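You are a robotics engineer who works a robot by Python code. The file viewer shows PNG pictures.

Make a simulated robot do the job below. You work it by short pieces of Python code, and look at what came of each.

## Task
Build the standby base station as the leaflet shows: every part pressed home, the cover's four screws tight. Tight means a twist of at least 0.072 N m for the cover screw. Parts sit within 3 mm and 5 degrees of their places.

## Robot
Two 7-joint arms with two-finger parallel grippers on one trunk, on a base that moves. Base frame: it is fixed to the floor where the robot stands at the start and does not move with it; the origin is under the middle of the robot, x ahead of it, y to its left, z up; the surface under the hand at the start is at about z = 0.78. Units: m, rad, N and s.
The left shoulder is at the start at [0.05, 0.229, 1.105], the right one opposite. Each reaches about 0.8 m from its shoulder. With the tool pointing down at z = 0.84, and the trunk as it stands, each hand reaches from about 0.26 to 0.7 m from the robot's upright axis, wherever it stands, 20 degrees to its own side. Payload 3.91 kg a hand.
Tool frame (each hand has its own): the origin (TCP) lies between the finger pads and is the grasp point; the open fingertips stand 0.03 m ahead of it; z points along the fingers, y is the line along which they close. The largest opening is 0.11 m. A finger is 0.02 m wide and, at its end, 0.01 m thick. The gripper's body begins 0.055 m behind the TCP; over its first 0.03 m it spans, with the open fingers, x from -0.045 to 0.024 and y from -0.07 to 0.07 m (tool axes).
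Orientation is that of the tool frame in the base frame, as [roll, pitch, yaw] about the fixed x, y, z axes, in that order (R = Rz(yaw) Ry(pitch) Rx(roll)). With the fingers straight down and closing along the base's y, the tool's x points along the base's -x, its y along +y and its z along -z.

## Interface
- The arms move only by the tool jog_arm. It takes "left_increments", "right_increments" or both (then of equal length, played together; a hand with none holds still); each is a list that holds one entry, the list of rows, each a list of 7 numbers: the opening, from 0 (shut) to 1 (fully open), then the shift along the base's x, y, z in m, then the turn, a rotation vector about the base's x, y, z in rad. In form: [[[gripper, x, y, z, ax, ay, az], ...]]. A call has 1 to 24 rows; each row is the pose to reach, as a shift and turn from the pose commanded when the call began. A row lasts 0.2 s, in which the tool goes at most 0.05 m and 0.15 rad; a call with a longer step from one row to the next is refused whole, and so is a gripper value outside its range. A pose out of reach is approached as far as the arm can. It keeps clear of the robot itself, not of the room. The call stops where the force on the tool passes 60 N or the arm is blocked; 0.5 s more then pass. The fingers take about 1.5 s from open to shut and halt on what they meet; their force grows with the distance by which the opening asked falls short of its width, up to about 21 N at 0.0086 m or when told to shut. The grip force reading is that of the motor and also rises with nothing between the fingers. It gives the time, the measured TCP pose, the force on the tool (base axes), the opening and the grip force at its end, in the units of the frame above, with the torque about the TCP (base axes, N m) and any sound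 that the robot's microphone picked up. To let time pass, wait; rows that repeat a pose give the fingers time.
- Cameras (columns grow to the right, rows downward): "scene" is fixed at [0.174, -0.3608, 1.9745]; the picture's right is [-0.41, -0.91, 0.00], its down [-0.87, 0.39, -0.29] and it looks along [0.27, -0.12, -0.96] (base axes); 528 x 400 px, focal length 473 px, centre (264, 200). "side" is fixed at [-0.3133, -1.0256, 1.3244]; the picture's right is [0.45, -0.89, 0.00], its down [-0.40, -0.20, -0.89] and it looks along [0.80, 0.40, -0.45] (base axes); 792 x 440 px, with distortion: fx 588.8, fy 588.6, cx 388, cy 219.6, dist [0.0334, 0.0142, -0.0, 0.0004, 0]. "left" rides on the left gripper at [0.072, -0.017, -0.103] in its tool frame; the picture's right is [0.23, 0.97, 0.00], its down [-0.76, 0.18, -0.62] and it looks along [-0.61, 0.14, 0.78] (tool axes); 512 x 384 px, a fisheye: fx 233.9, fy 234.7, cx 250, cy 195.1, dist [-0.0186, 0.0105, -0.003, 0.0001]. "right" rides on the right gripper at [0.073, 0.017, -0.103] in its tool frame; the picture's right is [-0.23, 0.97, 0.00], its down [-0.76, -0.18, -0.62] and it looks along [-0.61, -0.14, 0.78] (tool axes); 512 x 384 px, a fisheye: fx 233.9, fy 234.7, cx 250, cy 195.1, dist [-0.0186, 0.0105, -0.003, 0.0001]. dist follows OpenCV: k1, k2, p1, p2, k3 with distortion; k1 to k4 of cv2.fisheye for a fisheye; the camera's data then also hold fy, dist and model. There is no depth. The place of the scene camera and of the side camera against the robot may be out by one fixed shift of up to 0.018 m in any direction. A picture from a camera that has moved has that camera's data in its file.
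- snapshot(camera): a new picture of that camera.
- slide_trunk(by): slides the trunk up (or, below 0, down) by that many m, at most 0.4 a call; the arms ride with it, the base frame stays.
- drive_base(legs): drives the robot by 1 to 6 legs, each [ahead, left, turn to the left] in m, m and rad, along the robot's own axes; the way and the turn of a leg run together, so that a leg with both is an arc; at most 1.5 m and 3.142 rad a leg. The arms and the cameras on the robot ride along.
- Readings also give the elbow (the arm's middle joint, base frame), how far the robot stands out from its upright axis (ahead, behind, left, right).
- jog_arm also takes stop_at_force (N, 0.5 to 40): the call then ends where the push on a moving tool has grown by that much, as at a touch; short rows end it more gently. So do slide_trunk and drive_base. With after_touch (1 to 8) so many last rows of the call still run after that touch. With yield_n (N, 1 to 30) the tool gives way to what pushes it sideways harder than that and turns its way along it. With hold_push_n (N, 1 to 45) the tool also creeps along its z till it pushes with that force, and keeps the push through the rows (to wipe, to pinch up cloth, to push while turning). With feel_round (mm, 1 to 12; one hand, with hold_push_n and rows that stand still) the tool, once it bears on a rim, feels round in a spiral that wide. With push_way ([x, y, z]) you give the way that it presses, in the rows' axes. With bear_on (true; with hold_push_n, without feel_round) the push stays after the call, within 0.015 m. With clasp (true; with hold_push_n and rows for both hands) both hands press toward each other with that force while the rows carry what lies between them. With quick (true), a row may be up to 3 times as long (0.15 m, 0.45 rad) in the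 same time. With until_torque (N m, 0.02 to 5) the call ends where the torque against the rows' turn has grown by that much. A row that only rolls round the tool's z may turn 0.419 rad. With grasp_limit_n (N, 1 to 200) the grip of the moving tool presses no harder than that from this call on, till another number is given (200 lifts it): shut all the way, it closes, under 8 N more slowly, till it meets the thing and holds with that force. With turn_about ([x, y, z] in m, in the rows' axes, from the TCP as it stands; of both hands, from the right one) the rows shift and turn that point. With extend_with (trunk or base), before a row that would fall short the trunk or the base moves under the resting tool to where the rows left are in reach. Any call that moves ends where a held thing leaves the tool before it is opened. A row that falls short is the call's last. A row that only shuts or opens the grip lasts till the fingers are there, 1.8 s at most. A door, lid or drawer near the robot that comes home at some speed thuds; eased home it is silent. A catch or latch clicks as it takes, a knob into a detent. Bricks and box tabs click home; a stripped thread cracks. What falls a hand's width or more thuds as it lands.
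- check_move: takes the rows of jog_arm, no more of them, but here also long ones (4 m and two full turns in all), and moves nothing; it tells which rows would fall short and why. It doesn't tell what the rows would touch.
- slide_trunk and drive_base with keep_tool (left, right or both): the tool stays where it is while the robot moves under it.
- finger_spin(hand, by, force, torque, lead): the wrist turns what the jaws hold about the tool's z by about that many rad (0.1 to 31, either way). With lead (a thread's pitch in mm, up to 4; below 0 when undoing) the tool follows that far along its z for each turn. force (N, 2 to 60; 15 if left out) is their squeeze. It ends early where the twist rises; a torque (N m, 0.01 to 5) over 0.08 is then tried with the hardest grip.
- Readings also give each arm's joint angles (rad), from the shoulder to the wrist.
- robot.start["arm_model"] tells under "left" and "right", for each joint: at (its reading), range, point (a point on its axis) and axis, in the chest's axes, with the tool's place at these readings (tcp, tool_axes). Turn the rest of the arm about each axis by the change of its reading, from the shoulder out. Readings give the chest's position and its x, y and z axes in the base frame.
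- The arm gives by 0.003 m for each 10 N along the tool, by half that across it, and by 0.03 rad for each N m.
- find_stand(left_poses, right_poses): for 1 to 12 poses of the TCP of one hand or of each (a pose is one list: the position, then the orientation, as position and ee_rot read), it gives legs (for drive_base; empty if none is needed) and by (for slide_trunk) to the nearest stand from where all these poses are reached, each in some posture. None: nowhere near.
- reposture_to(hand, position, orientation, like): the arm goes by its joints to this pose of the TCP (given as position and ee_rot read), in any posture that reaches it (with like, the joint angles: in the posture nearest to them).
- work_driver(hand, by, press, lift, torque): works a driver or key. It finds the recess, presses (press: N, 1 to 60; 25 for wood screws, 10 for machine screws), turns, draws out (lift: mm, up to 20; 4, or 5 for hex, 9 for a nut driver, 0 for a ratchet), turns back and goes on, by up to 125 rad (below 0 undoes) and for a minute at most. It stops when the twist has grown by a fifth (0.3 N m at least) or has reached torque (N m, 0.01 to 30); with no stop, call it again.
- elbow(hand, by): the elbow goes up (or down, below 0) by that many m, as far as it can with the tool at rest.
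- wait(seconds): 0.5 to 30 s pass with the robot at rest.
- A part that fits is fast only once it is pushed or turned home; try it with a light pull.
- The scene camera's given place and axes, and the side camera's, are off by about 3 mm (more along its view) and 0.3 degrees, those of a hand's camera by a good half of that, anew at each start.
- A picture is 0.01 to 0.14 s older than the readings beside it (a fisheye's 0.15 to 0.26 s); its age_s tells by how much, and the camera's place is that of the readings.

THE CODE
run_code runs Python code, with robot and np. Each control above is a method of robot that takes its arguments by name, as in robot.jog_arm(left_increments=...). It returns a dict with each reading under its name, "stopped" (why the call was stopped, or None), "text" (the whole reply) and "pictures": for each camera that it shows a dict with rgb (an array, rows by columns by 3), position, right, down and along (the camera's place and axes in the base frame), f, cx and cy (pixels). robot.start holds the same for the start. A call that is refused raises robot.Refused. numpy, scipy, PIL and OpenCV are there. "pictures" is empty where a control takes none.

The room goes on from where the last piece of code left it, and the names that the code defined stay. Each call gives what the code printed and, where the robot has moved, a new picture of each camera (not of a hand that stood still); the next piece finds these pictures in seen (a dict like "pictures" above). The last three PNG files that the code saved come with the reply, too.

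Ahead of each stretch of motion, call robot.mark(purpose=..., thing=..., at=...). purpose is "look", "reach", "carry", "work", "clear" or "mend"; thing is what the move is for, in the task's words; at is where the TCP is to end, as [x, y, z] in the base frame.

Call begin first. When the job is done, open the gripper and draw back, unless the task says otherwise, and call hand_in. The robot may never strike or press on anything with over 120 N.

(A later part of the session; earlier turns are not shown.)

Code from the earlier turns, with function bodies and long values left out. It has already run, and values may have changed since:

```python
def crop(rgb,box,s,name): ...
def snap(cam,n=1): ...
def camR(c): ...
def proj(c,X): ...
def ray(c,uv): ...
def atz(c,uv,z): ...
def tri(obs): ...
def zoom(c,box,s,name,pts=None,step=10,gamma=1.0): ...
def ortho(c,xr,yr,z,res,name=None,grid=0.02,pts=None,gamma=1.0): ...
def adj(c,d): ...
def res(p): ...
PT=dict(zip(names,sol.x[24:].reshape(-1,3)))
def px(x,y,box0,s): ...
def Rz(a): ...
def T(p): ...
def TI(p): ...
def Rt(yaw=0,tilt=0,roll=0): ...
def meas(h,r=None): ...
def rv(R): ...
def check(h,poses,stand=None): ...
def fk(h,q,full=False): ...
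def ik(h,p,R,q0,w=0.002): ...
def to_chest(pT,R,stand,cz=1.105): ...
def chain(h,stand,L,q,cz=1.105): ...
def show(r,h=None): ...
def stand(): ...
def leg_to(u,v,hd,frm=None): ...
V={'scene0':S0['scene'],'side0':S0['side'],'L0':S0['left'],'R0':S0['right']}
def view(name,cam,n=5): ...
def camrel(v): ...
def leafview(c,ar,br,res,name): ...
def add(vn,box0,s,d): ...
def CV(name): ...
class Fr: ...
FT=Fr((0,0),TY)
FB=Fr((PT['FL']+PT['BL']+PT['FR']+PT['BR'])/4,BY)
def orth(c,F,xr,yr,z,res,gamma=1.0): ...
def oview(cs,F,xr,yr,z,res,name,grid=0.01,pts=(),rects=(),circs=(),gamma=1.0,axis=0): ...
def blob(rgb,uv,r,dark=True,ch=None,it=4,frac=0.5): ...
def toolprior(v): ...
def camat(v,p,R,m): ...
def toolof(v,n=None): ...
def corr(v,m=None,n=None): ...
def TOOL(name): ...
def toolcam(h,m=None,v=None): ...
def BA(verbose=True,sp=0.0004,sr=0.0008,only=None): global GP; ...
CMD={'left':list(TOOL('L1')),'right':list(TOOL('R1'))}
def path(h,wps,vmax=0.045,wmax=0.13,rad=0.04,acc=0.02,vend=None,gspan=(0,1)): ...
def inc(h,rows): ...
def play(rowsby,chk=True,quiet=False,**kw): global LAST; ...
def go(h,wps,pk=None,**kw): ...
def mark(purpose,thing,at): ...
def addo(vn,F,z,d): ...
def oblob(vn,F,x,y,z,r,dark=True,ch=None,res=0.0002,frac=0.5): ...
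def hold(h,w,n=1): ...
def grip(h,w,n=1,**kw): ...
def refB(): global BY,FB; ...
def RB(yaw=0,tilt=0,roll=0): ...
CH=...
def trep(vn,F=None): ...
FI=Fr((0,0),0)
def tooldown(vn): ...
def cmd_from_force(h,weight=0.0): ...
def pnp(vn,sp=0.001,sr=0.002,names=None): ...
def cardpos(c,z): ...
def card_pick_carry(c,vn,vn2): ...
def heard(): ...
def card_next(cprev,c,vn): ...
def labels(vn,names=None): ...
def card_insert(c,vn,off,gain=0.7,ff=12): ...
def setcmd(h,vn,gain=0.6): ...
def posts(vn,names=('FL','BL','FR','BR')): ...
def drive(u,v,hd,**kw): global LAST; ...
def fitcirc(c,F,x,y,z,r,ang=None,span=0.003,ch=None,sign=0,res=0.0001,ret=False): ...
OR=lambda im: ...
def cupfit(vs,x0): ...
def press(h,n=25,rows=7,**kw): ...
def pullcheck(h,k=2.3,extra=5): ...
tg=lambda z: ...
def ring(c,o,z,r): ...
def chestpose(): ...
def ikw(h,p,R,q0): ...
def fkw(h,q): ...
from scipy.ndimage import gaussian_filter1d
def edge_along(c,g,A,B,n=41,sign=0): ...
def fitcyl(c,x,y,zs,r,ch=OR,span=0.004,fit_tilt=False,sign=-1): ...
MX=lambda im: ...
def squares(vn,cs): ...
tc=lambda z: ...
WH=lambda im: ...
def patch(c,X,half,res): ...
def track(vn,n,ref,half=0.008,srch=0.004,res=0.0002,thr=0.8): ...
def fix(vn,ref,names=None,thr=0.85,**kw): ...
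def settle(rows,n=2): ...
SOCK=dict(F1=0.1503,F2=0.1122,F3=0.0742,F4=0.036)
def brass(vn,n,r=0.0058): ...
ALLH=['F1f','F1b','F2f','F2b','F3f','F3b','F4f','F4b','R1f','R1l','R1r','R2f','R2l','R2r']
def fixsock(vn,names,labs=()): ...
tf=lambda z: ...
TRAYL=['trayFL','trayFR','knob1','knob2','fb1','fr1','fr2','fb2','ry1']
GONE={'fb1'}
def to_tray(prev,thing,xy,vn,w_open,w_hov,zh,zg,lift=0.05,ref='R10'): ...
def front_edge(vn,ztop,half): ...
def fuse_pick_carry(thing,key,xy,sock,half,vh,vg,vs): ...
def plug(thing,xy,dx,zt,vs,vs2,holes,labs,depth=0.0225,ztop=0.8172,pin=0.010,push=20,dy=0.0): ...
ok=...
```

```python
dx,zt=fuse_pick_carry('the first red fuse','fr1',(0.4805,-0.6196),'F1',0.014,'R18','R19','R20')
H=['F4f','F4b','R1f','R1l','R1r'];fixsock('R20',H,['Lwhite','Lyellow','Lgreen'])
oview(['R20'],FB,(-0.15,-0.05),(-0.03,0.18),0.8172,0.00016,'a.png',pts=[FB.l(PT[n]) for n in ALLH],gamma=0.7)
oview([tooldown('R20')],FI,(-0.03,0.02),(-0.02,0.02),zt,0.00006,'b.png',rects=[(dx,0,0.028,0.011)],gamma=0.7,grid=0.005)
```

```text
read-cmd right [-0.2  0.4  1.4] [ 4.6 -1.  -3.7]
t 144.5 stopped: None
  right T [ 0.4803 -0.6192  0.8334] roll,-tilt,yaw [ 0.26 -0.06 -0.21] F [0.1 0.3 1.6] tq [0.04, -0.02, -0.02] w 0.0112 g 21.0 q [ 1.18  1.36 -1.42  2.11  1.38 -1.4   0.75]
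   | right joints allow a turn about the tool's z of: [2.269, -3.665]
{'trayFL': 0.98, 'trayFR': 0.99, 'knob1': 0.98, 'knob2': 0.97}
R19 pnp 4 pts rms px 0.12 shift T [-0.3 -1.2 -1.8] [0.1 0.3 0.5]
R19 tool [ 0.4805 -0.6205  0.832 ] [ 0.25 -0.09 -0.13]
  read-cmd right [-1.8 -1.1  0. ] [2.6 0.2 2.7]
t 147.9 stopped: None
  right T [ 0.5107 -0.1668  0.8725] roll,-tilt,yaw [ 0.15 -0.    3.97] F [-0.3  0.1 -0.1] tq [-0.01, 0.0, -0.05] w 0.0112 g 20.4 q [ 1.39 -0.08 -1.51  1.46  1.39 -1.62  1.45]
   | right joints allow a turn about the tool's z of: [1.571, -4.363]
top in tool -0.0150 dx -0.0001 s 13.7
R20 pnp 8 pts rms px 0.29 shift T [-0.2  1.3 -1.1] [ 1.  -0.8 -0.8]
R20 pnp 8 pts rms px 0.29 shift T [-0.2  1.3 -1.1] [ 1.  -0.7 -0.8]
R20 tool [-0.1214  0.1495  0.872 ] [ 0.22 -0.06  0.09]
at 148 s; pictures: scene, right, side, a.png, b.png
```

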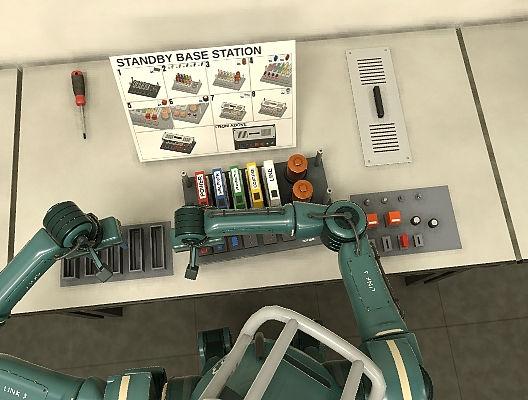

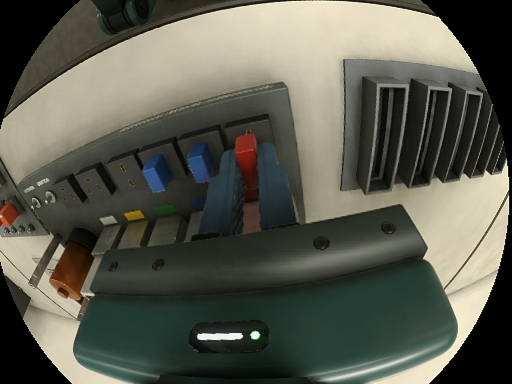

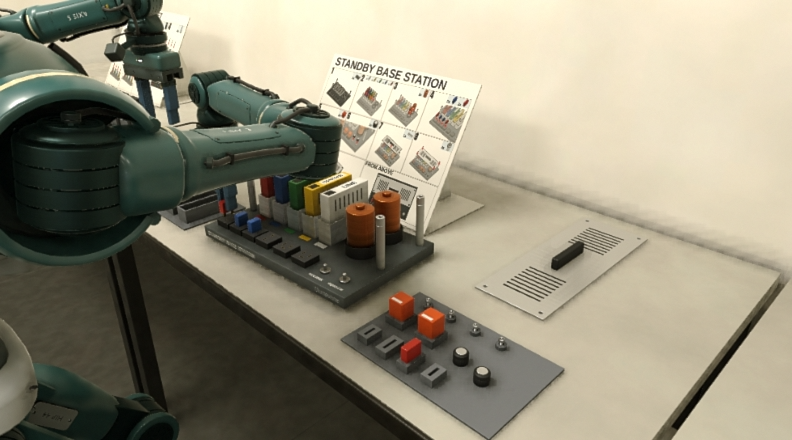

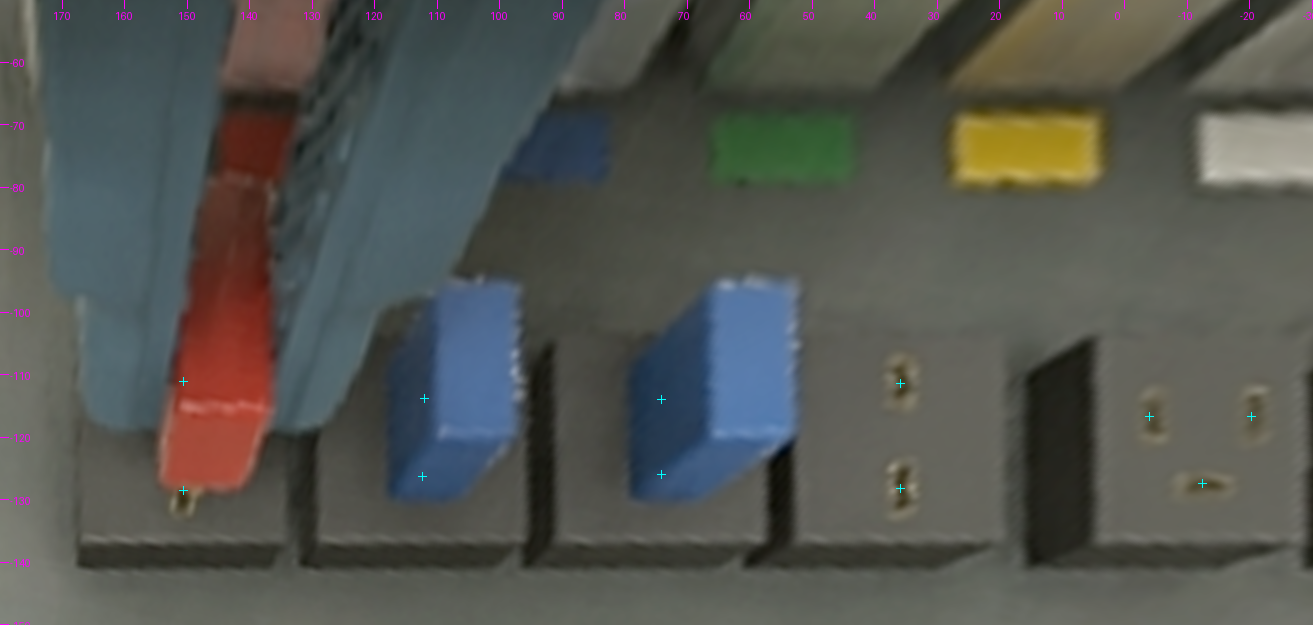

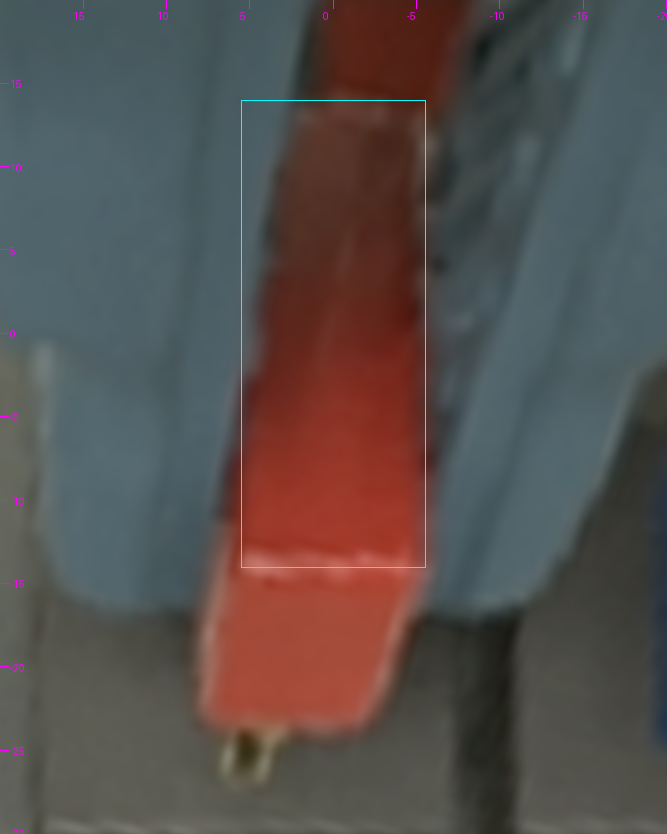

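```python
ok=plug('the first red fuse',(-0.1198,0.1505),dx,zt,'R20','R21',H,['Lwhite','Lyellow','Lgreen'],depth=0.022);print(ok)
if ok:
    to_tray('the first red fuse','the second red fuse',(0.4805,-0.6597),'R22',0.02,0.026,0.86,0.832)
    oview(['R22'],FT,(0.455,0.57),(-0.73,-0.555),0.817,0.00014,'a.png',rects=[(0.4805,-0.6597,0.028,0.011)])
```

```text
tip error [-1.6 -0.8  7.8]
  read-cmd right [-0.5  0.2 -0.2] [0.6 0.  2.7]
t 148.8 stopped: None
  right T [ 0.5134 -0.1647  0.8675] roll,-tilt,yaw [ 0.03 -0.    3.97] F [ 0.4 -0.1 -0.6] tq [0.0, -0.02, 0.02] w 0.0112 g 21.2 q [ 1.38 -0.08 -1.52  1.45  1.38 -1.61  1.44]
   | right joints allow a turn about the tool's z of: [1.571, -4.363]
R21 pnp 8 pts rms px 0.20 shift T [-1.   0.6 -0.8] [ 0.3 -0.3  0.2]
R21 pnp 8 pts rms px 0.20 shift T [-1.   0.6 -0.8] [ 0.3 -0.3  0.1]
R21 tool [-0.1195  0.1503  0.8666] [ 0.1  -0.01  0.12]
tip error [ 0.2 -0.2  2.4]
  read-cmd right [-0.7  1.5  1.5] [ 2.7 -0.8  2.7]
t 149.8 stopped: None
  right T [ 0.513  -0.1633  0.8628] roll,-tilt,yaw [ 0.15 -0.06  3.97] F [1.5 0.4 2.4] tq [-0.02, -0.03, -0.01] w 0.0112 g 20.5 q [ 1.38 -0.08 -1.52  1.45  1.37 -1.61  1.45]
   | right joints allow a turn about the tool's z of: [1.571, -4.363]
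z 0.8628 seated 0.8541838850403537
t 151.2 stopped: None
  right T [ 0.5126 -0.165   0.8559] roll,-tilt,yaw [ 0.21 -0.23  3.91] F [-1.1 -3.1 19.6] tq [-0.08, 0.09, -0.04] w 0.0112 g 20.9 q [ 1.36 -0.09 -1.53  1.44  1.36 -1.6   1.44]
   | right joints allow a turn about the tool's z of: [1.571, -4.363]
   | heard: snap
[-0.12012  0.14982  0.8559 ] expected z 0.8541838850403537
pull N -4.8 moved mm 0.0 []
True
  read-cmd right [-2.7  0.9 -1.9] [-3.6  1.   2.3]
t 156.6 stopped: None
  right T [ 0.4778 -0.6588  0.8581] roll,-tilt,yaw [-0.21  0.06  0.13] F [-0.1 -0.   0.1] tq [0.01, -0.02, 0.02] w 0.0251 g 0.1 q [ 1.2   1.46 -1.36  2.08  1.45 -1.45  0.61]
   | right joints allow a turn about the tool's z of: [2.269, -3.491]
{'trayFL': 0.97, 'trayFR': 0.98, 'knob1': None, 'knob2': 0.96, 'fr2': None}
R22 pnp 3 pts rms px 0.08 shift T [ 0.4 -0.5 -1.5] [-0.8  0.3  1.4]
R22 tool [ 0.4798 -0.6594  0.8574] [-0.28  0.11  0.24]
at 157 s; pictures: scene, right, side, a.png
```

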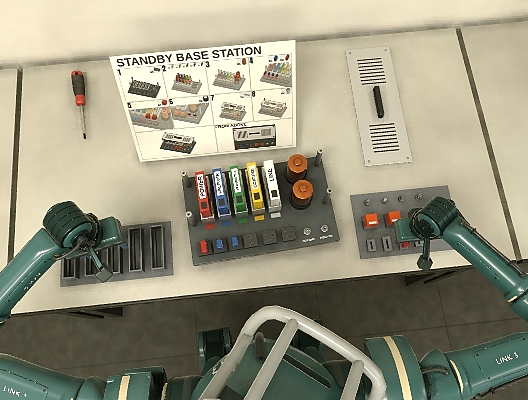

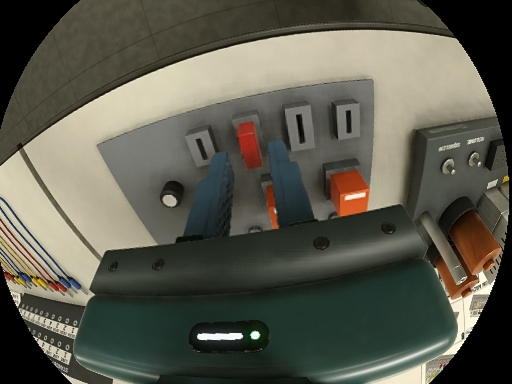

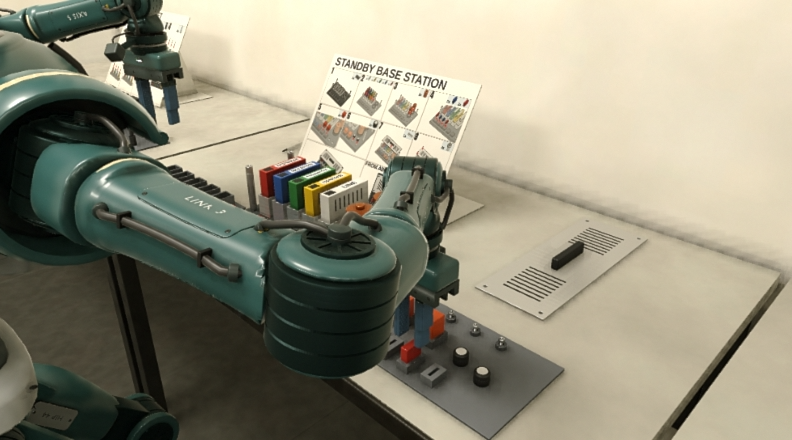

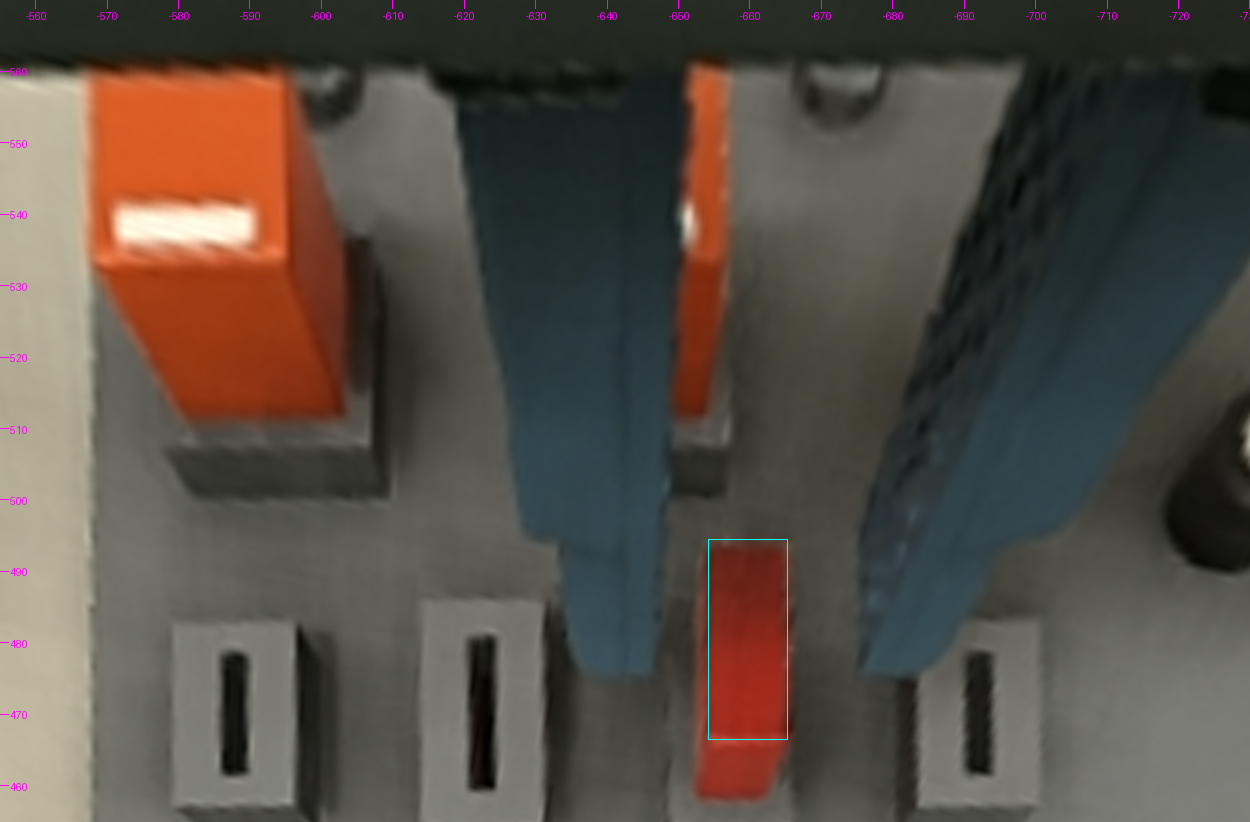

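```python
dx,zt=fuse_pick_carry('the second red fuse','fr2',(0.4803,-0.6596),'F4',0.014,'R22','R23','R24')
H=['R1f','R1l','R1r','R2f','R2l','R2r'];LB=['Lred','Lblue','Lwhite'];fixsock('R24',H,LB)
if abs(dx)<0.002:
    ok=plug('the second red fuse',(-0.1198,0.036),dx,zt,'R24','R25',H,LB,depth=0.022);print(ok)
    if ok:
        to_tray('the second red fuse','the first relay',(0.538,-0.585),'R26',0.02,0.044,0.872,0.837)
        oview(['R26'],FT,(0.50,0.575),(-0.67,-0.555),0.827,0.0001,'a.png',rects=[(0.538,-0.585,0.026,0.026),(0.538,-0.643,0.026,0.026)])
```

```text
read-cmd right [ 0.2  1.1 -0.1] [-4.6 -1.  -2.7]
t 158.1 stopped: None
  right T [ 0.4805 -0.6585  0.8319] roll,-tilt,yaw [-0.26 -0.06 -0.15] F [ 0.3 -0.7  0.8] tq [-0.01, 0.01, -0.03] w 0.0113 g 20.8 q [ 1.15  1.44 -1.4   2.05  1.4  -1.38  0.62]
   | right joints allow a turn about the tool's z of: [2.269, -3.491]
{'trayFL': 0.98, 'trayFR': 0.98, 'knob2': 0.98}
R23 pnp 3 pts rms px 0.05 shift T [ 0.2 -1.4 -2.6] [-0.5  0.2  0.3]
R23 tool [ 0.4813 -0.6601  0.8299] [-0.24  0.08 -0.06]
  read-cmd right [ 0.3 -1.   1. ] [  1.5   2.1 -11.3]
t 161.0 stopped: None
  right T [ 0.5204 -0.2808  0.8735] roll,-tilt,yaw [0.09 0.11 3.17] F [-0.   0.4  0.2] tq [0.02, 0.0, 0.01] w 0.0112 g 20.6 q [ 1.35  0.28 -1.46  1.77  1.37 -1.66  1.4 ]
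   | right joints allow a turn about the tool's z of: [1.745, -4.363]
top in tool -0.0129 dx -0.0008 s 15.0
odd R24 Lwhite 240
R24 pnp 8 pts rms px 0.26 shift T [ 0.5  0.4 -0.9] [-1.5  0.2  1.3]
odd R24 Lwhite 238
R24 pnp 8 pts rms px 0.26 shift T [ 0.5  0.4 -0.9] [-1.5  0.2  1.3]
R24 tool [-0.1185  0.0334  0.8727] [ 0.04  0.16 -0.49]
tip error [ 0.4 -2.6 10.5]
  read-cmd right [1.  0.1 2.2] [ -0.7   2.  -11.3]
t 161.9 stopped: None
  right T [ 0.5206 -0.2774  0.8672] roll,-tilt,yaw [-0.03  0.11  3.17] F [ 0.   0.  -0.2] tq [-0.02, 0.0, -0.01] w 0.0112 g 21.2 q [ 1.34  0.27 -1.47  1.76  1.36 -1.65  1.41]
   | right joints allow a turn about the tool's z of: [1.745, -4.363]
odd R25 Lwhite 222
R25 pnp 8 pts rms px 0.17 shift T [-0.3  0.4 -2.7] [-1.1 -0.1  0.5]
odd R25 Lwhite 213
R25 pnp 8 pts rms px 0.17 shift T [-0.3  0.4 -2.7] [-1.1 -0.1  0.6]
R25 tool [-0.1189  0.0367  0.8652] [-0.08  0.17 -0.57]
tip error [0.  0.7 3.1]
  read-cmd right [ 0.1 -0.7  3. ] [-0.4 -3.  -9.3]
t 162.8 stopped: None
  right T [ 0.5197 -0.2787  0.8609] roll,-tilt,yaw [-0.03 -0.17  3.28] F [ 2.1 -0.1  4.1] tq [-0.04, -0.08, 0.02] w 0.0112 g 20.6 q [ 1.32  0.27 -1.48  1.76  1.34 -1.64  1.4 ]
   | right joints allow a turn about the tool's z of: [1.745, -4.363]
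z 0.8609 seated 0.8521215442262345
t 164.2 stopped: None
  right T [ 0.5211 -0.2783  0.8532] roll,-tilt,yaw [ 0.03 -0.63  3.4 ] F [ 0.1 -3.4 20. ] tq [-0.12, 0.06, 0.04] w 0.0112 g 21.0 q [ 1.31  0.27 -1.48  1.76  1.32 -1.63  1.4 ]
   | right joints allow a turn about the tool's z of: [1.745, -4.363]
   | heard: snap
[-0.11918  0.03624  0.8532 ] expected z 0.8521215442262345
pull N -5.7 moved mm 0.0 []
True
  read-cmd right [-2.8  0.7 -1. ] [-7.6  2.   5.3]
t 169.0 stopped: None
  right T [ 0.5352 -0.5843  0.871 ] roll,-tilt,yaw [-0.44  0.11  0.31] F [-0.1 -0.3  0.7] tq [-0.01, 0.02, 0.0] w 0.0442 g 0.1 q [ 1.28  1.15 -1.37  1.96  1.44 -1.57  0.79]
   | right joints allow a turn about the tool's z of: [2.094, -3.665]
{'trayFL': 0.96, 'trayFR': 0.98, 'knob1': 0.96, 'knob2': 0.97}
R26 pnp 4 pts rms px 0.07 shift T [ 0.  -0.6 -2.4] [0.2 0.1 1.8]
R26 tool [ 0.536  -0.5858  0.8693] [-0.39  0.17  0.44]
at 169 s; pictures: scene, right, side, a.png
```

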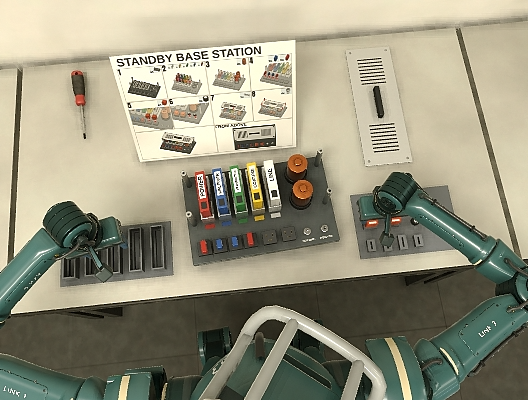

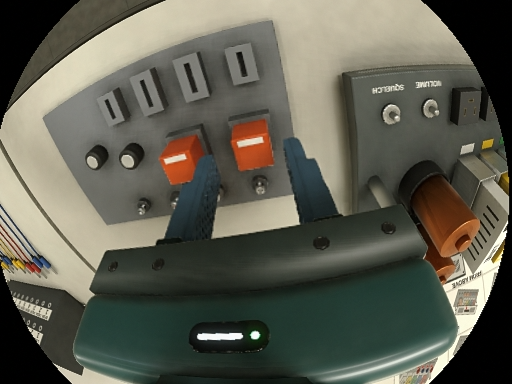

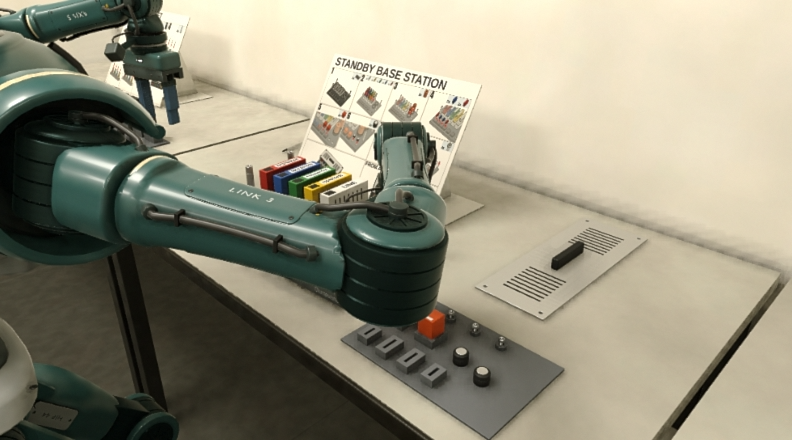

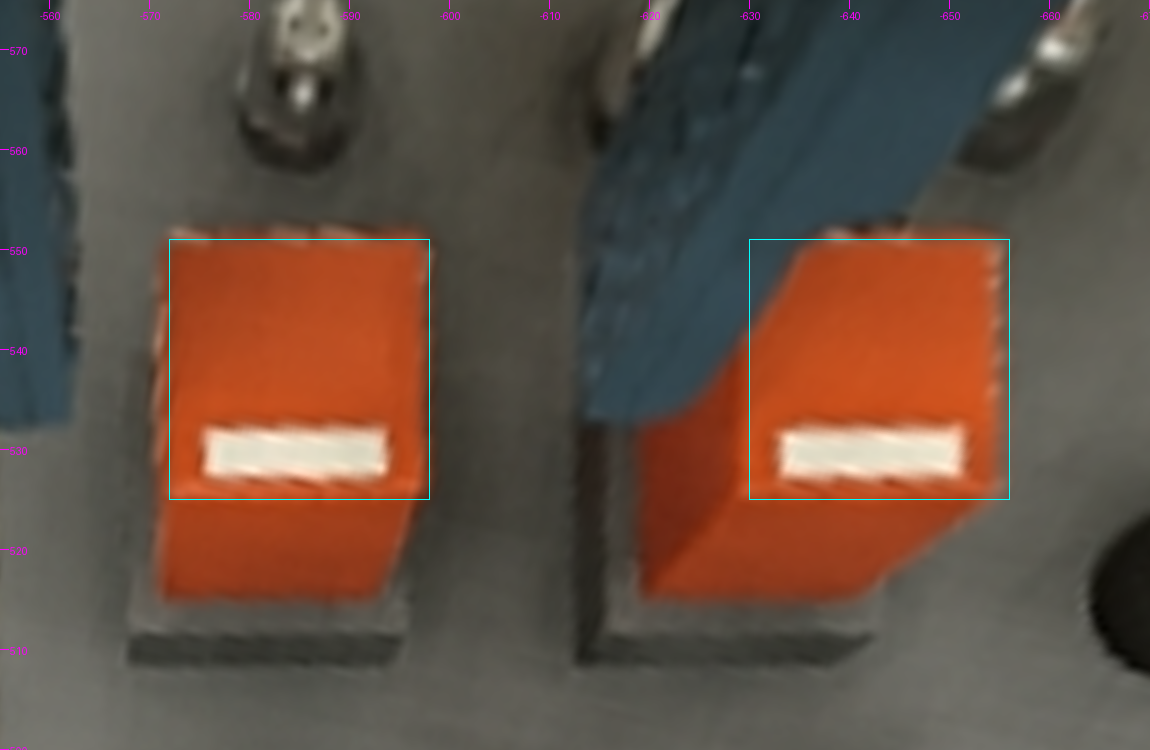

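```python
def relay_pick_carry(thing,key,xy,ys,vh,vg,vs):
    setcmd('right',vh,0.7);pg=TI((*xy,0.8365))
    mark('reach',thing,pg)
    rows=path('right',[(pg,Rt(),0.038)],vmax=0.03);rows+=[(pg,Rt(),0.0)]
    r=play({'right':rows});assert r and not r['stopped'] and 0.024<r['right_gripper_width']<0.028
    GONE.add(key)
    view(vg,'right',3);fix(vg,vh,names=['trayFL','trayFR','knob1','knob2'],sp=0.002);trep(vg,FT);zt=0.8262-TOOL(vg)[0][2]
    ph=FB.w((-0.120,ys-0.0005,0.877));mark('carry',thing,FB.w((-0.120,ys,0.857)))
    p=CMD['right'][0]
    r=play({'right':settle(path('right',[(p+[0,0,0.062],Rt(),0),(ph+[0,0,0.02],RB(),0),(ph,RB(),0)],rad=[0.025,0.01]))});assert r and not r['stopped']
    view(vs,'right',4)
    x,y,a=oblob(tooldown(vs),FI,-0.009,0,zt,0.012,dark=False,ch=lambda im:im[...,2]);print('label in tool',x,y,a*1e6,'zt',zt)
    return x,y,zt
print(oblob('R26',FT,0.53,-0.5847,0.8262,0.012,dark=False,ch=lambda im:im[...,2]))
x,y,zt=relay_pick_carry('the first relay','ry1',(0.539,-0.5847),-0.0122,'R26','R27','R28')
view('side9','side',3);view('L22','left',4)
oview([tooldown('R28')],FI,(-0.035,0.02),(-0.025,0.025),zt,0.00007,'a.png',rects=[(0,0,0.026,0.026)],gamma=0.8,grid=0.005)
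u,v=proj(CV('side9'),FB.w((-0.12,-0.012,0.84)))[0];zoom(V['side9'],(int(u)-30,int(v)-30,int(u)+30,int(v)+30),12,'b.png',gamma=0.7)
oview(['R28'],FB,(-0.15,-0.05),(-0.17,0.08),0.8175,0.00019,'c.png',pts=[FB.l(PT[n]) for n in ALLH],gamma=0.7)
```

```text
(np.float64(0.5300459935946423), np.float64(-0.5845823667972827), np.float64(8.592000000000002e-05))
  read-cmd right [-0.8  2.7  1.4] [ 0.6  1.  -2.7]
t 170.5 stopped: None
  right T [ 0.5382 -0.582   0.8379] roll,-tilt,yaw [ 0.03  0.06 -0.15] F [ 0.7 -1.6  0.2] tq [0.0, -0.05, 0.01] w 0.0263 g 20.9 q [ 1.22  1.13 -1.39  1.93  1.38 -1.49  0.79]
   | right joints allow a turn about the tool's z of: [2.269, -3.665]
{'trayFL': 0.99, 'trayFR': 0.99, 'knob1': 0.98, 'knob2': 0.98}
R27 pnp 4 pts rms px 0.13 shift T [-0.6 -1.1 -1.9] [ 0.5 -0.   1.1]
R27 tool [ 0.5382 -0.5841  0.8366] [ 0.06  0.1  -0.1 ]
  read-cmd right [ 0.6 -0.2 -0.1] [ 1.5  1.1 -2.3]
t 173.0 stopped: None
  right T [ 0.5241 -0.3274  0.8769] roll,-tilt,yaw [0.09 0.06 3.69] F [0.  0.2 0. ] tq [-0.03, 0.01, 0.02] w 0.026 g 20.8 q [ 1.32  0.42 -1.42  1.87  1.37 -1.68  1.34]
   | right joints allow a turn about the tool's z of: [1.745, -4.363]
label in tool -0.00812017541608183 0.00036454725665222845 84.36000000000001 zt -0.010382868670441359
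at 173 s; pictures: scene, right, side, a.png, b.png, c.png
```

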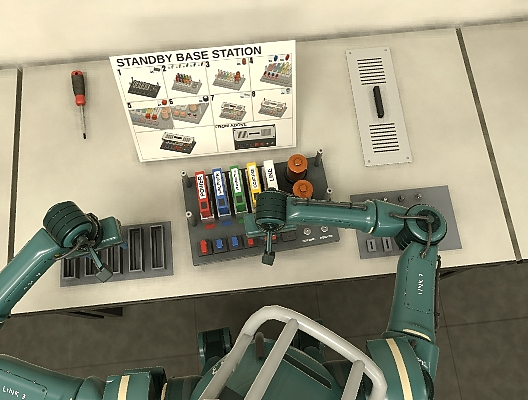

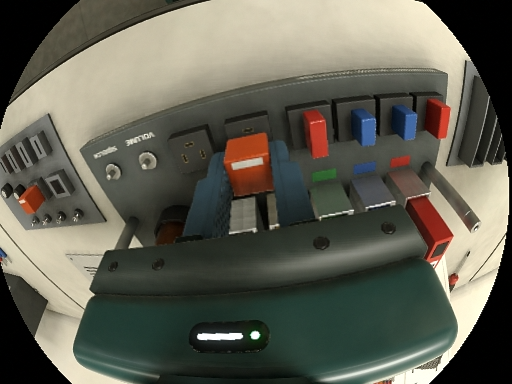

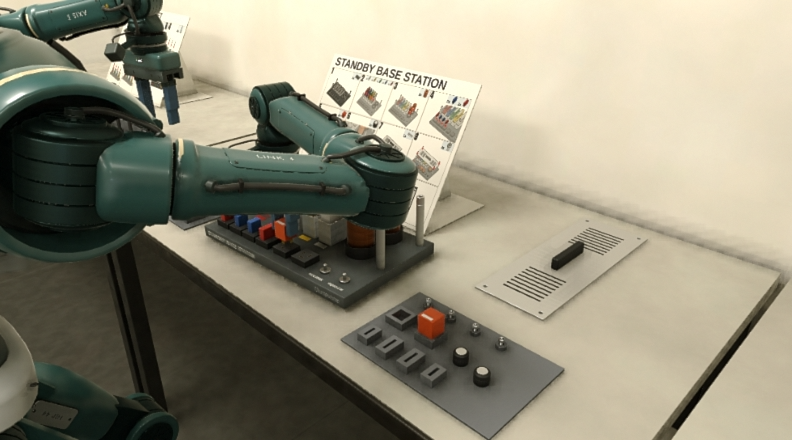

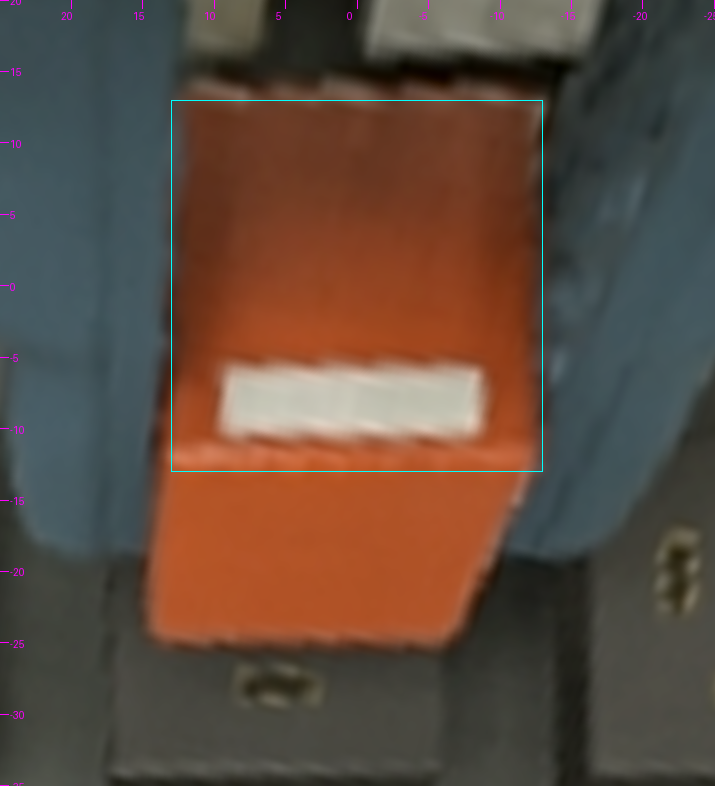

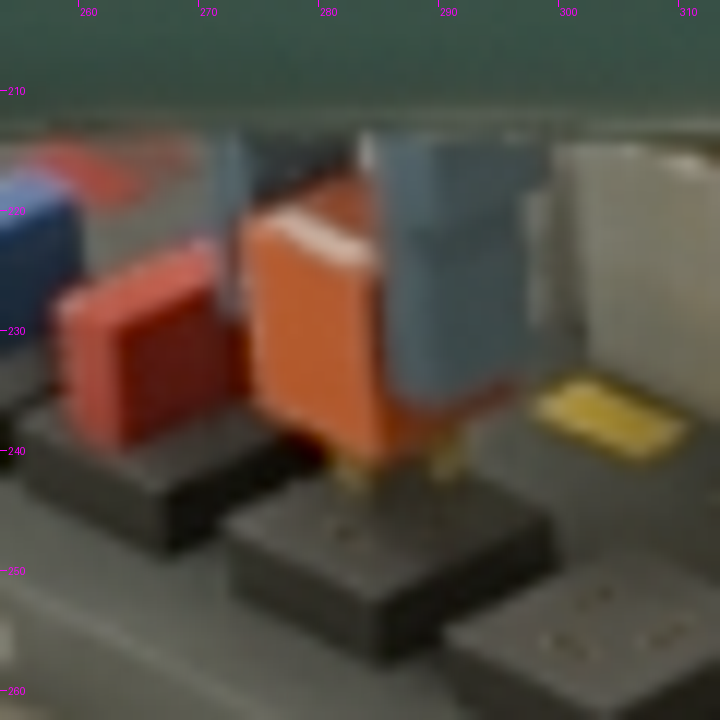

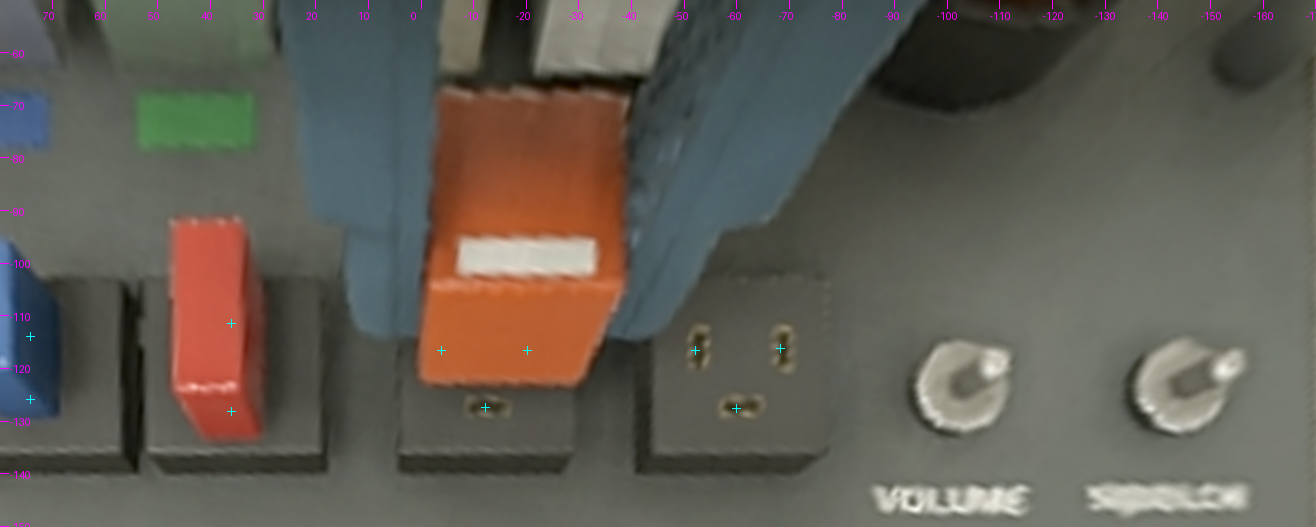

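```python
H=['R2f','R2l','R2r'];LB=['Lred','Lblue','Lgreen'];fixsock('R28',H,LB)
ok=plug('the first relay',(-0.120,-0.0122),x+0.009,zt,'R28','R29',H,LB,depth=0.0295,ztop=0.8175,pin=0.011,dy=0.0003);print(ok)
if ok:
    to_tray('the first relay','the second relay',(0.539,-0.6427),'R30',0.035,0.044,0.872,0.837,lift=0.045,ref='R26')
    print(oblob('R30',FT,0.53,-0.6427,0.8262,0.012,dark=False,ch=lambda im:im[...,2]))
```

```text
R28 pnp 6 pts rms px 0.18 shift T [-0.2  0.3 -0.6] [-0.3  0.   0.3]
R28 pnp 6 pts rms px 0.18 shift T [-0.2  0.3 -0.6] [-0.3  0.   0.3]
R28 tool [-0.1194 -0.0128  0.877 ] [ 0.07  0.08 -0.06]
tip error [ 1.4 -0.2  8.7]
  read-cmd right [-1.3  1.4  0.4] [ 1.5  1.1 -4.3]
t 173.9 stopped: None
  right T [ 0.521  -0.3257  0.8717] roll,-tilt,yaw [0.09 0.06 3.57] F [-0.4 -0.3  0.8] tq [0.01, -0.03, 0.0] w 0.026 g 20.6 q [ 1.32  0.42 -1.43  1.87  1.36 -1.67  1.35]
   | right joints allow a turn about the tool's z of: [1.745, -4.363]
R29 pnp 6 pts rms px 0.34 shift T [ 1.2 -0.  -1.8] [-1.9  0.7  3.2]
R29 pnp 6 pts rms px 0.34 shift T [ 1.1 -0.  -1.8] [-1.9  0.7  3.2]
R29 tool [-0.1196 -0.0119  0.8711] [0.01 0.1  0.03]
tip error [1.2 0.6 2.7]
  read-cmd right [-0.1  1.4  1.8] [ 1.6  0.1 -4.3]
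t 175.0 stopped: None
  right T [ 0.5212 -0.3262  0.8664] roll,-tilt,yaw [0.09 0.   3.57] F [ 0.3 -0.4  3.6] tq [-0.03, -0.03, -0.01] w 0.026 g 20.7 q [ 1.31  0.43 -1.44  1.87  1.35 -1.66  1.34]
   | right joints allow a turn about the tool's z of: [1.745, -4.363]
z 0.8664 seated 0.8573828686704413
t 176.5 stopped: None
  right T [ 0.5222 -0.326   0.8591] roll,-tilt,yaw [0.09 0.   3.57] F [-2.4 -2.6 20.3] tq [-0.07, 0.21, 0.04] w 0.026 g 21.1 q [ 1.29  0.42 -1.44  1.86  1.33 -1.65  1.34]
   | right joints allow a turn about the tool's z of: [1.745, -4.363]
   | heard: snap
[-0.12127 -0.01145  0.8591 ] expected z 0.8573828686704413
pull N -7.2 moved mm 0.0 []
True
  read-cmd right [-0.4  0.  -0.6] [-3.6  1.   2.3]
t 181.4 stopped: None
  right T [ 0.5386 -0.6427  0.8714] roll,-tilt,yaw [-0.21  0.06  0.13] F [ 0.5 -0.6  0. ] tq [0.01, -0.03, 0.02] w 0.0438 g 0.2 q [ 1.2   1.25 -1.28  1.88  1.44 -1.55  0.6 ]
   | right joints allow a turn about the tool's z of: [2.269, -3.491]
{'trayFL': 0.99, 'trayFR': 0.99, 'knob1': 0.98, 'knob2': 0.98}
R30 pnp 4 pts rms px 0.10 shift T [-0.8 -0.1 -2. ] [-0.6  0.3  2.5]
R30 tool [ 0.5387 -0.6435  0.8699] [-0.28  0.13  0.24]
(np.float64(0.5300012142530081), np.float64(-0.642541064230551), np.float64(8.556e-05))
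at 181 s; pictures: scene, right, side
```

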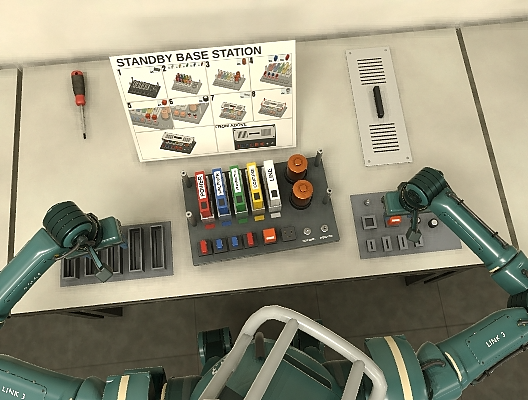

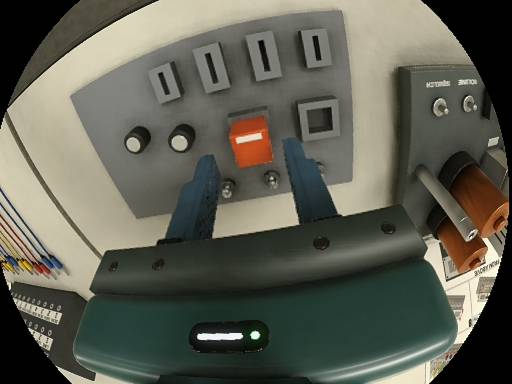

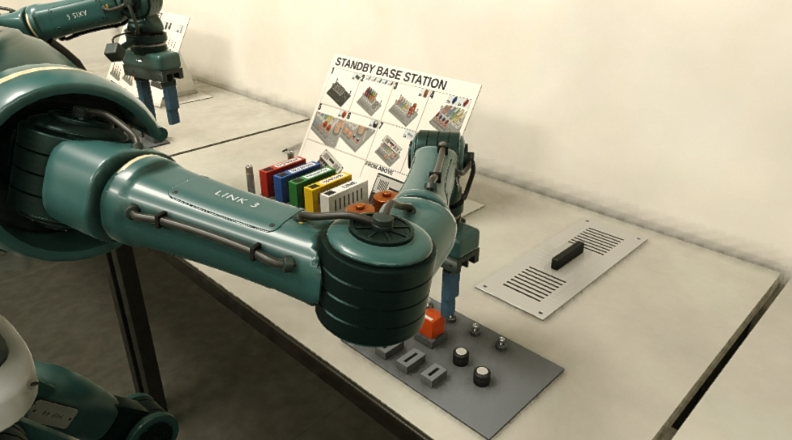

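```python
x,y,zt=relay_pick_carry('the second relay','ry2',(0.539,-0.6426),-0.0602,'R30','R31','R32')
def flange(vn,names=('fl1','fl2')):
    for n in names:
        q=FB.l(PT[n]);f=fitcirc(vn,FB,q[0],q[1],q[2],0.009,span=0.0022,sign=-1)
        if f[3]<0.0003 and 0.0083<f[2]<0.0097: addo(vn,FB,q[2],{n:f[:2]})
        else: print('odd flange',n,np.round(f,4))
for k in ['R28','R29','R26','R12','R16','R24']: flange(k)
def fixsock(vn,names,labs=(),fl=('fl1','fl2')):
    for it in range(2):
        for n in names: brass(vn,n)
        if labs: labels(vn,labs)
        flange(vn,fl);pnp(vn,sp=0.002)
    trep(vn)
H=['R2f'];LB=['Lred','Lblue','Lgreen'];fixsock('R32',H,LB)
oview(['R32'],FB,(-0.15,-0.05),(-0.18,0.06),0.8085,0.00018,'c.png',pts=[FB.l(PT[n]) for n in CH],circs=[(*FB.l(PT[n])[:2],0.009) for n in ('fl1','fl2')],gamma=0.7)
```

```text
read-cmd right [-0.2  1.1  1.9] [ 7.6 -4.  -3.7]
t 182.8 stopped: None
  right T [ 0.5388 -0.6415  0.8384] roll,-tilt,yaw [ 0.44 -0.23 -0.21] F [-1.3  0.1  1. ] tq [-0.01, 0.05, 0.01] w 0.0259 g 20.8 q [ 1.13  1.24 -1.3   1.86  1.4  -1.46  0.6 ]
   | right joints allow a turn about the tool's z of: [2.269, -3.491]
{'trayFL': None, 'trayFR': 0.99, 'knob1': 0.98, 'knob2': 0.99}
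R31 pnp 3 pts rms px 0.05 shift T [-0.6 -0.9 -1.7] [ 0.5 -0.3 -0.3]
R31 tool [ 0.5386 -0.6431  0.8372] [ 0.44 -0.23 -0.15]
  read-cmd right [-0.4  2.   1.5] [ 1.7 -0.9 -1.3]
t 185.3 stopped: None
  right T [ 0.5263 -0.373   0.8785] roll,-tilt,yaw [ 0.09 -0.06  3.74] F [-0.3  0.4 -0.7] tq [0.05, 0.0, 0.0] w 0.0261 g 21.4 q [ 1.3   0.57 -1.38  1.94  1.37 -1.68  1.26]
   | right joints allow a turn about the tool's z of: [1.745, -4.189]
label in tool -0.008516952549380924 0.0002800383913557312 84.88 zt -0.01102669959766045
R32 pnp 6 pts rms px 0.06 shift T [-0.5 -1.2 -0.2] [-0.8  0.  -0.9]
R32 pnp 6 pts rms px 0.07 shift T [-0.5 -1.2 -0.2] [-1.  -0.1 -1. ]
R32 tool [-0.1197 -0.0601  0.8783] [ 0.07 -0.03 -0.19]
at 185 s; pictures: scene, right, side, c.png
```

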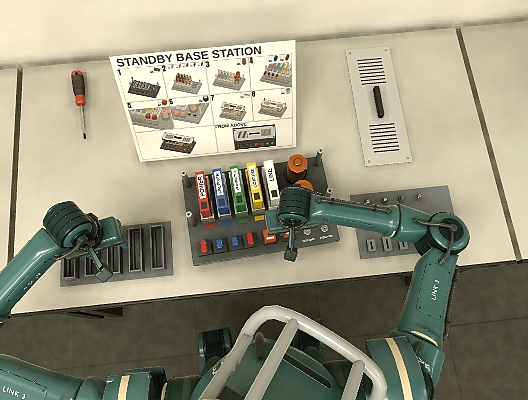

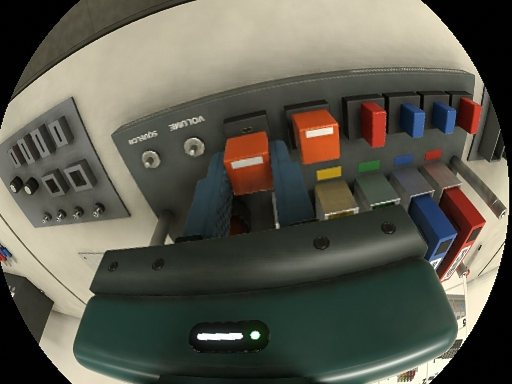

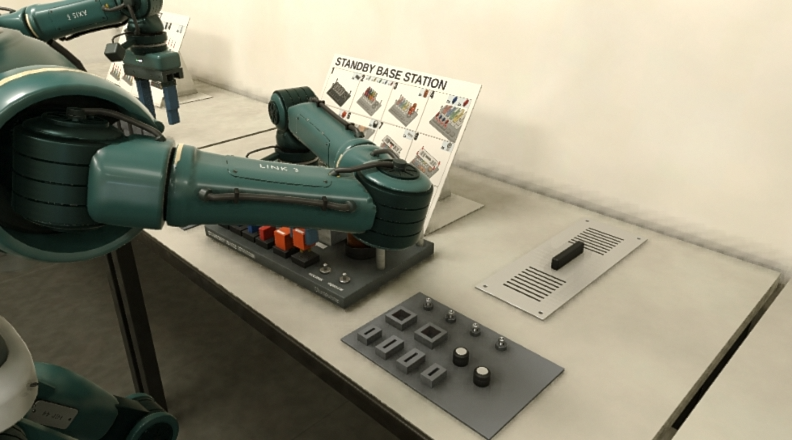

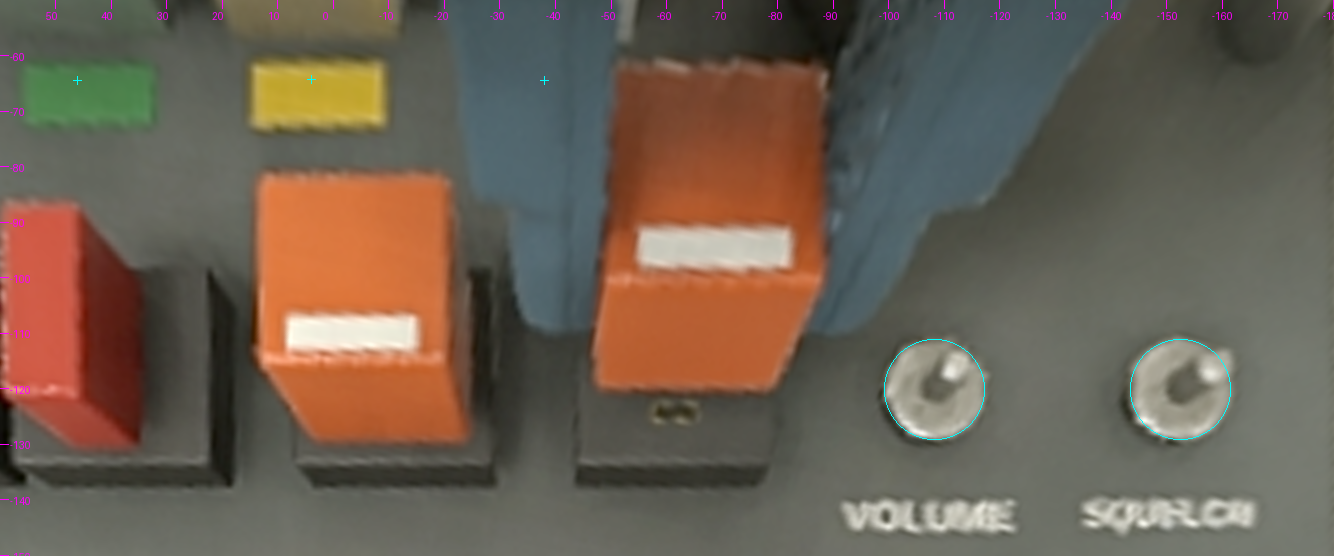

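```python
def plug(thing,xy,dx,zt,vs,vs2,holes,labs,depth=0.0225,ztop=0.8172,pin=0.010,push=20,dy=0.0,fl=('fl1','fl2'),tol=0.001):
    zs=ztop+depth-zt
    tf=lambda z:FB.w((xy[0]-dx,xy[1]-dy,z))
    mark('carry',thing,tf(zs))
    def tiperr(vn):
        p,R=TOOL(vn);tip=p+R@np.array([-dx,dy,-zt+depth+pin]);return FB.l(tip)-[xy[0],xy[1],ztop]
    e=tiperr(vs);print('tip error',np.round(e*1000,1))
    if np.abs(e[:2]).max()>tol:
        p,R=CMD['right'];r=play({'right':settle(path('right',[(p-FB.R@np.array([0.9*e[0],0.9*e[1],e[2]-0.003]),R,0)],vmax=0.004))})
        view(vs2,'right',4);fixsock(vs2,holes,labs,fl);e=tiperr(vs2);print('tip error',np.round(e*1000,1))
    if np.abs(e[:2]).max()>0.002: return False
    p,R=CMD['right'];d=-FB.R@np.array([e[0],e[1],0])*0.8
    r=go('right',[(p+d+[0,0,-0.4*e[2]],R,0),(p+d+[0,0,-e[2]-0.0045],R,0)],pk=dict(vmax=0.004,rad=0.0005),stop_at_force=6)
    z=meas('right')[0][2];print('z',z,'seated',zs)
    if r['stopped'] and z>zs+pin-0.0005: print('on top?');return False
    mark('work','press %s home'%thing,tf(zs))
    s=press('right',push,6);print(FB.l(meas('right')[0]),'expected z',zs)
    if not s: return False
    return pullcheck('right',k=2.2,extra=3.5)
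ok=plug('the second relay',(-0.120,-0.0602),x+0.009,zt,'R32','R33',H,LB,depth=0.0295,ztop=0.8175,pin=0.011,dy=0.0003);print(ok)
if ok:
    k1=T(PT['knob1'])
    to_tray('the second relay','the first knob',(k1[0],k1[1]),'R34',0.035,0.034,0.845,0.817,lift=0.045,ref='R30')
    oview(['R34'],FT,(0.495,0.61),(-0.78,-0.66),0.80,0.00013,'a.png',circs=[(*T(PT[n])[:2],0.0095) for n in('knob1','knob2')],gamma=0.7)
```

```text
tip error [0.8 0.5 9.3]
t 186.8 stopped: stopped in row 4 (right hand): the force on the tool changed by as much as was asked; the commanded pose now lies on the row's line, as far along as the tool got
  right T [ 0.5265 -0.3755  0.8709] roll,-tilt,yaw [ 0.09 -0.17  3.74] F [ 1.4 -0.6  0.1] tq [0.0, -0.01, 0.01] w 0.0261 g 20.7 q [ 1.28  0.57 -1.39  1.94  1.35 -1.67  1.26]
   | right joints allow a turn about the tool's z of: [1.745, -4.189]
   | stopped in row 4 (right hand): the force on the tool changed by as much as was asked; the commanded pose now lies on the row's line, as far along as the tool got
z 0.8709 seated 0.8580266995976604
on top?
False
at 187 s; pictures: scene, right, side
```

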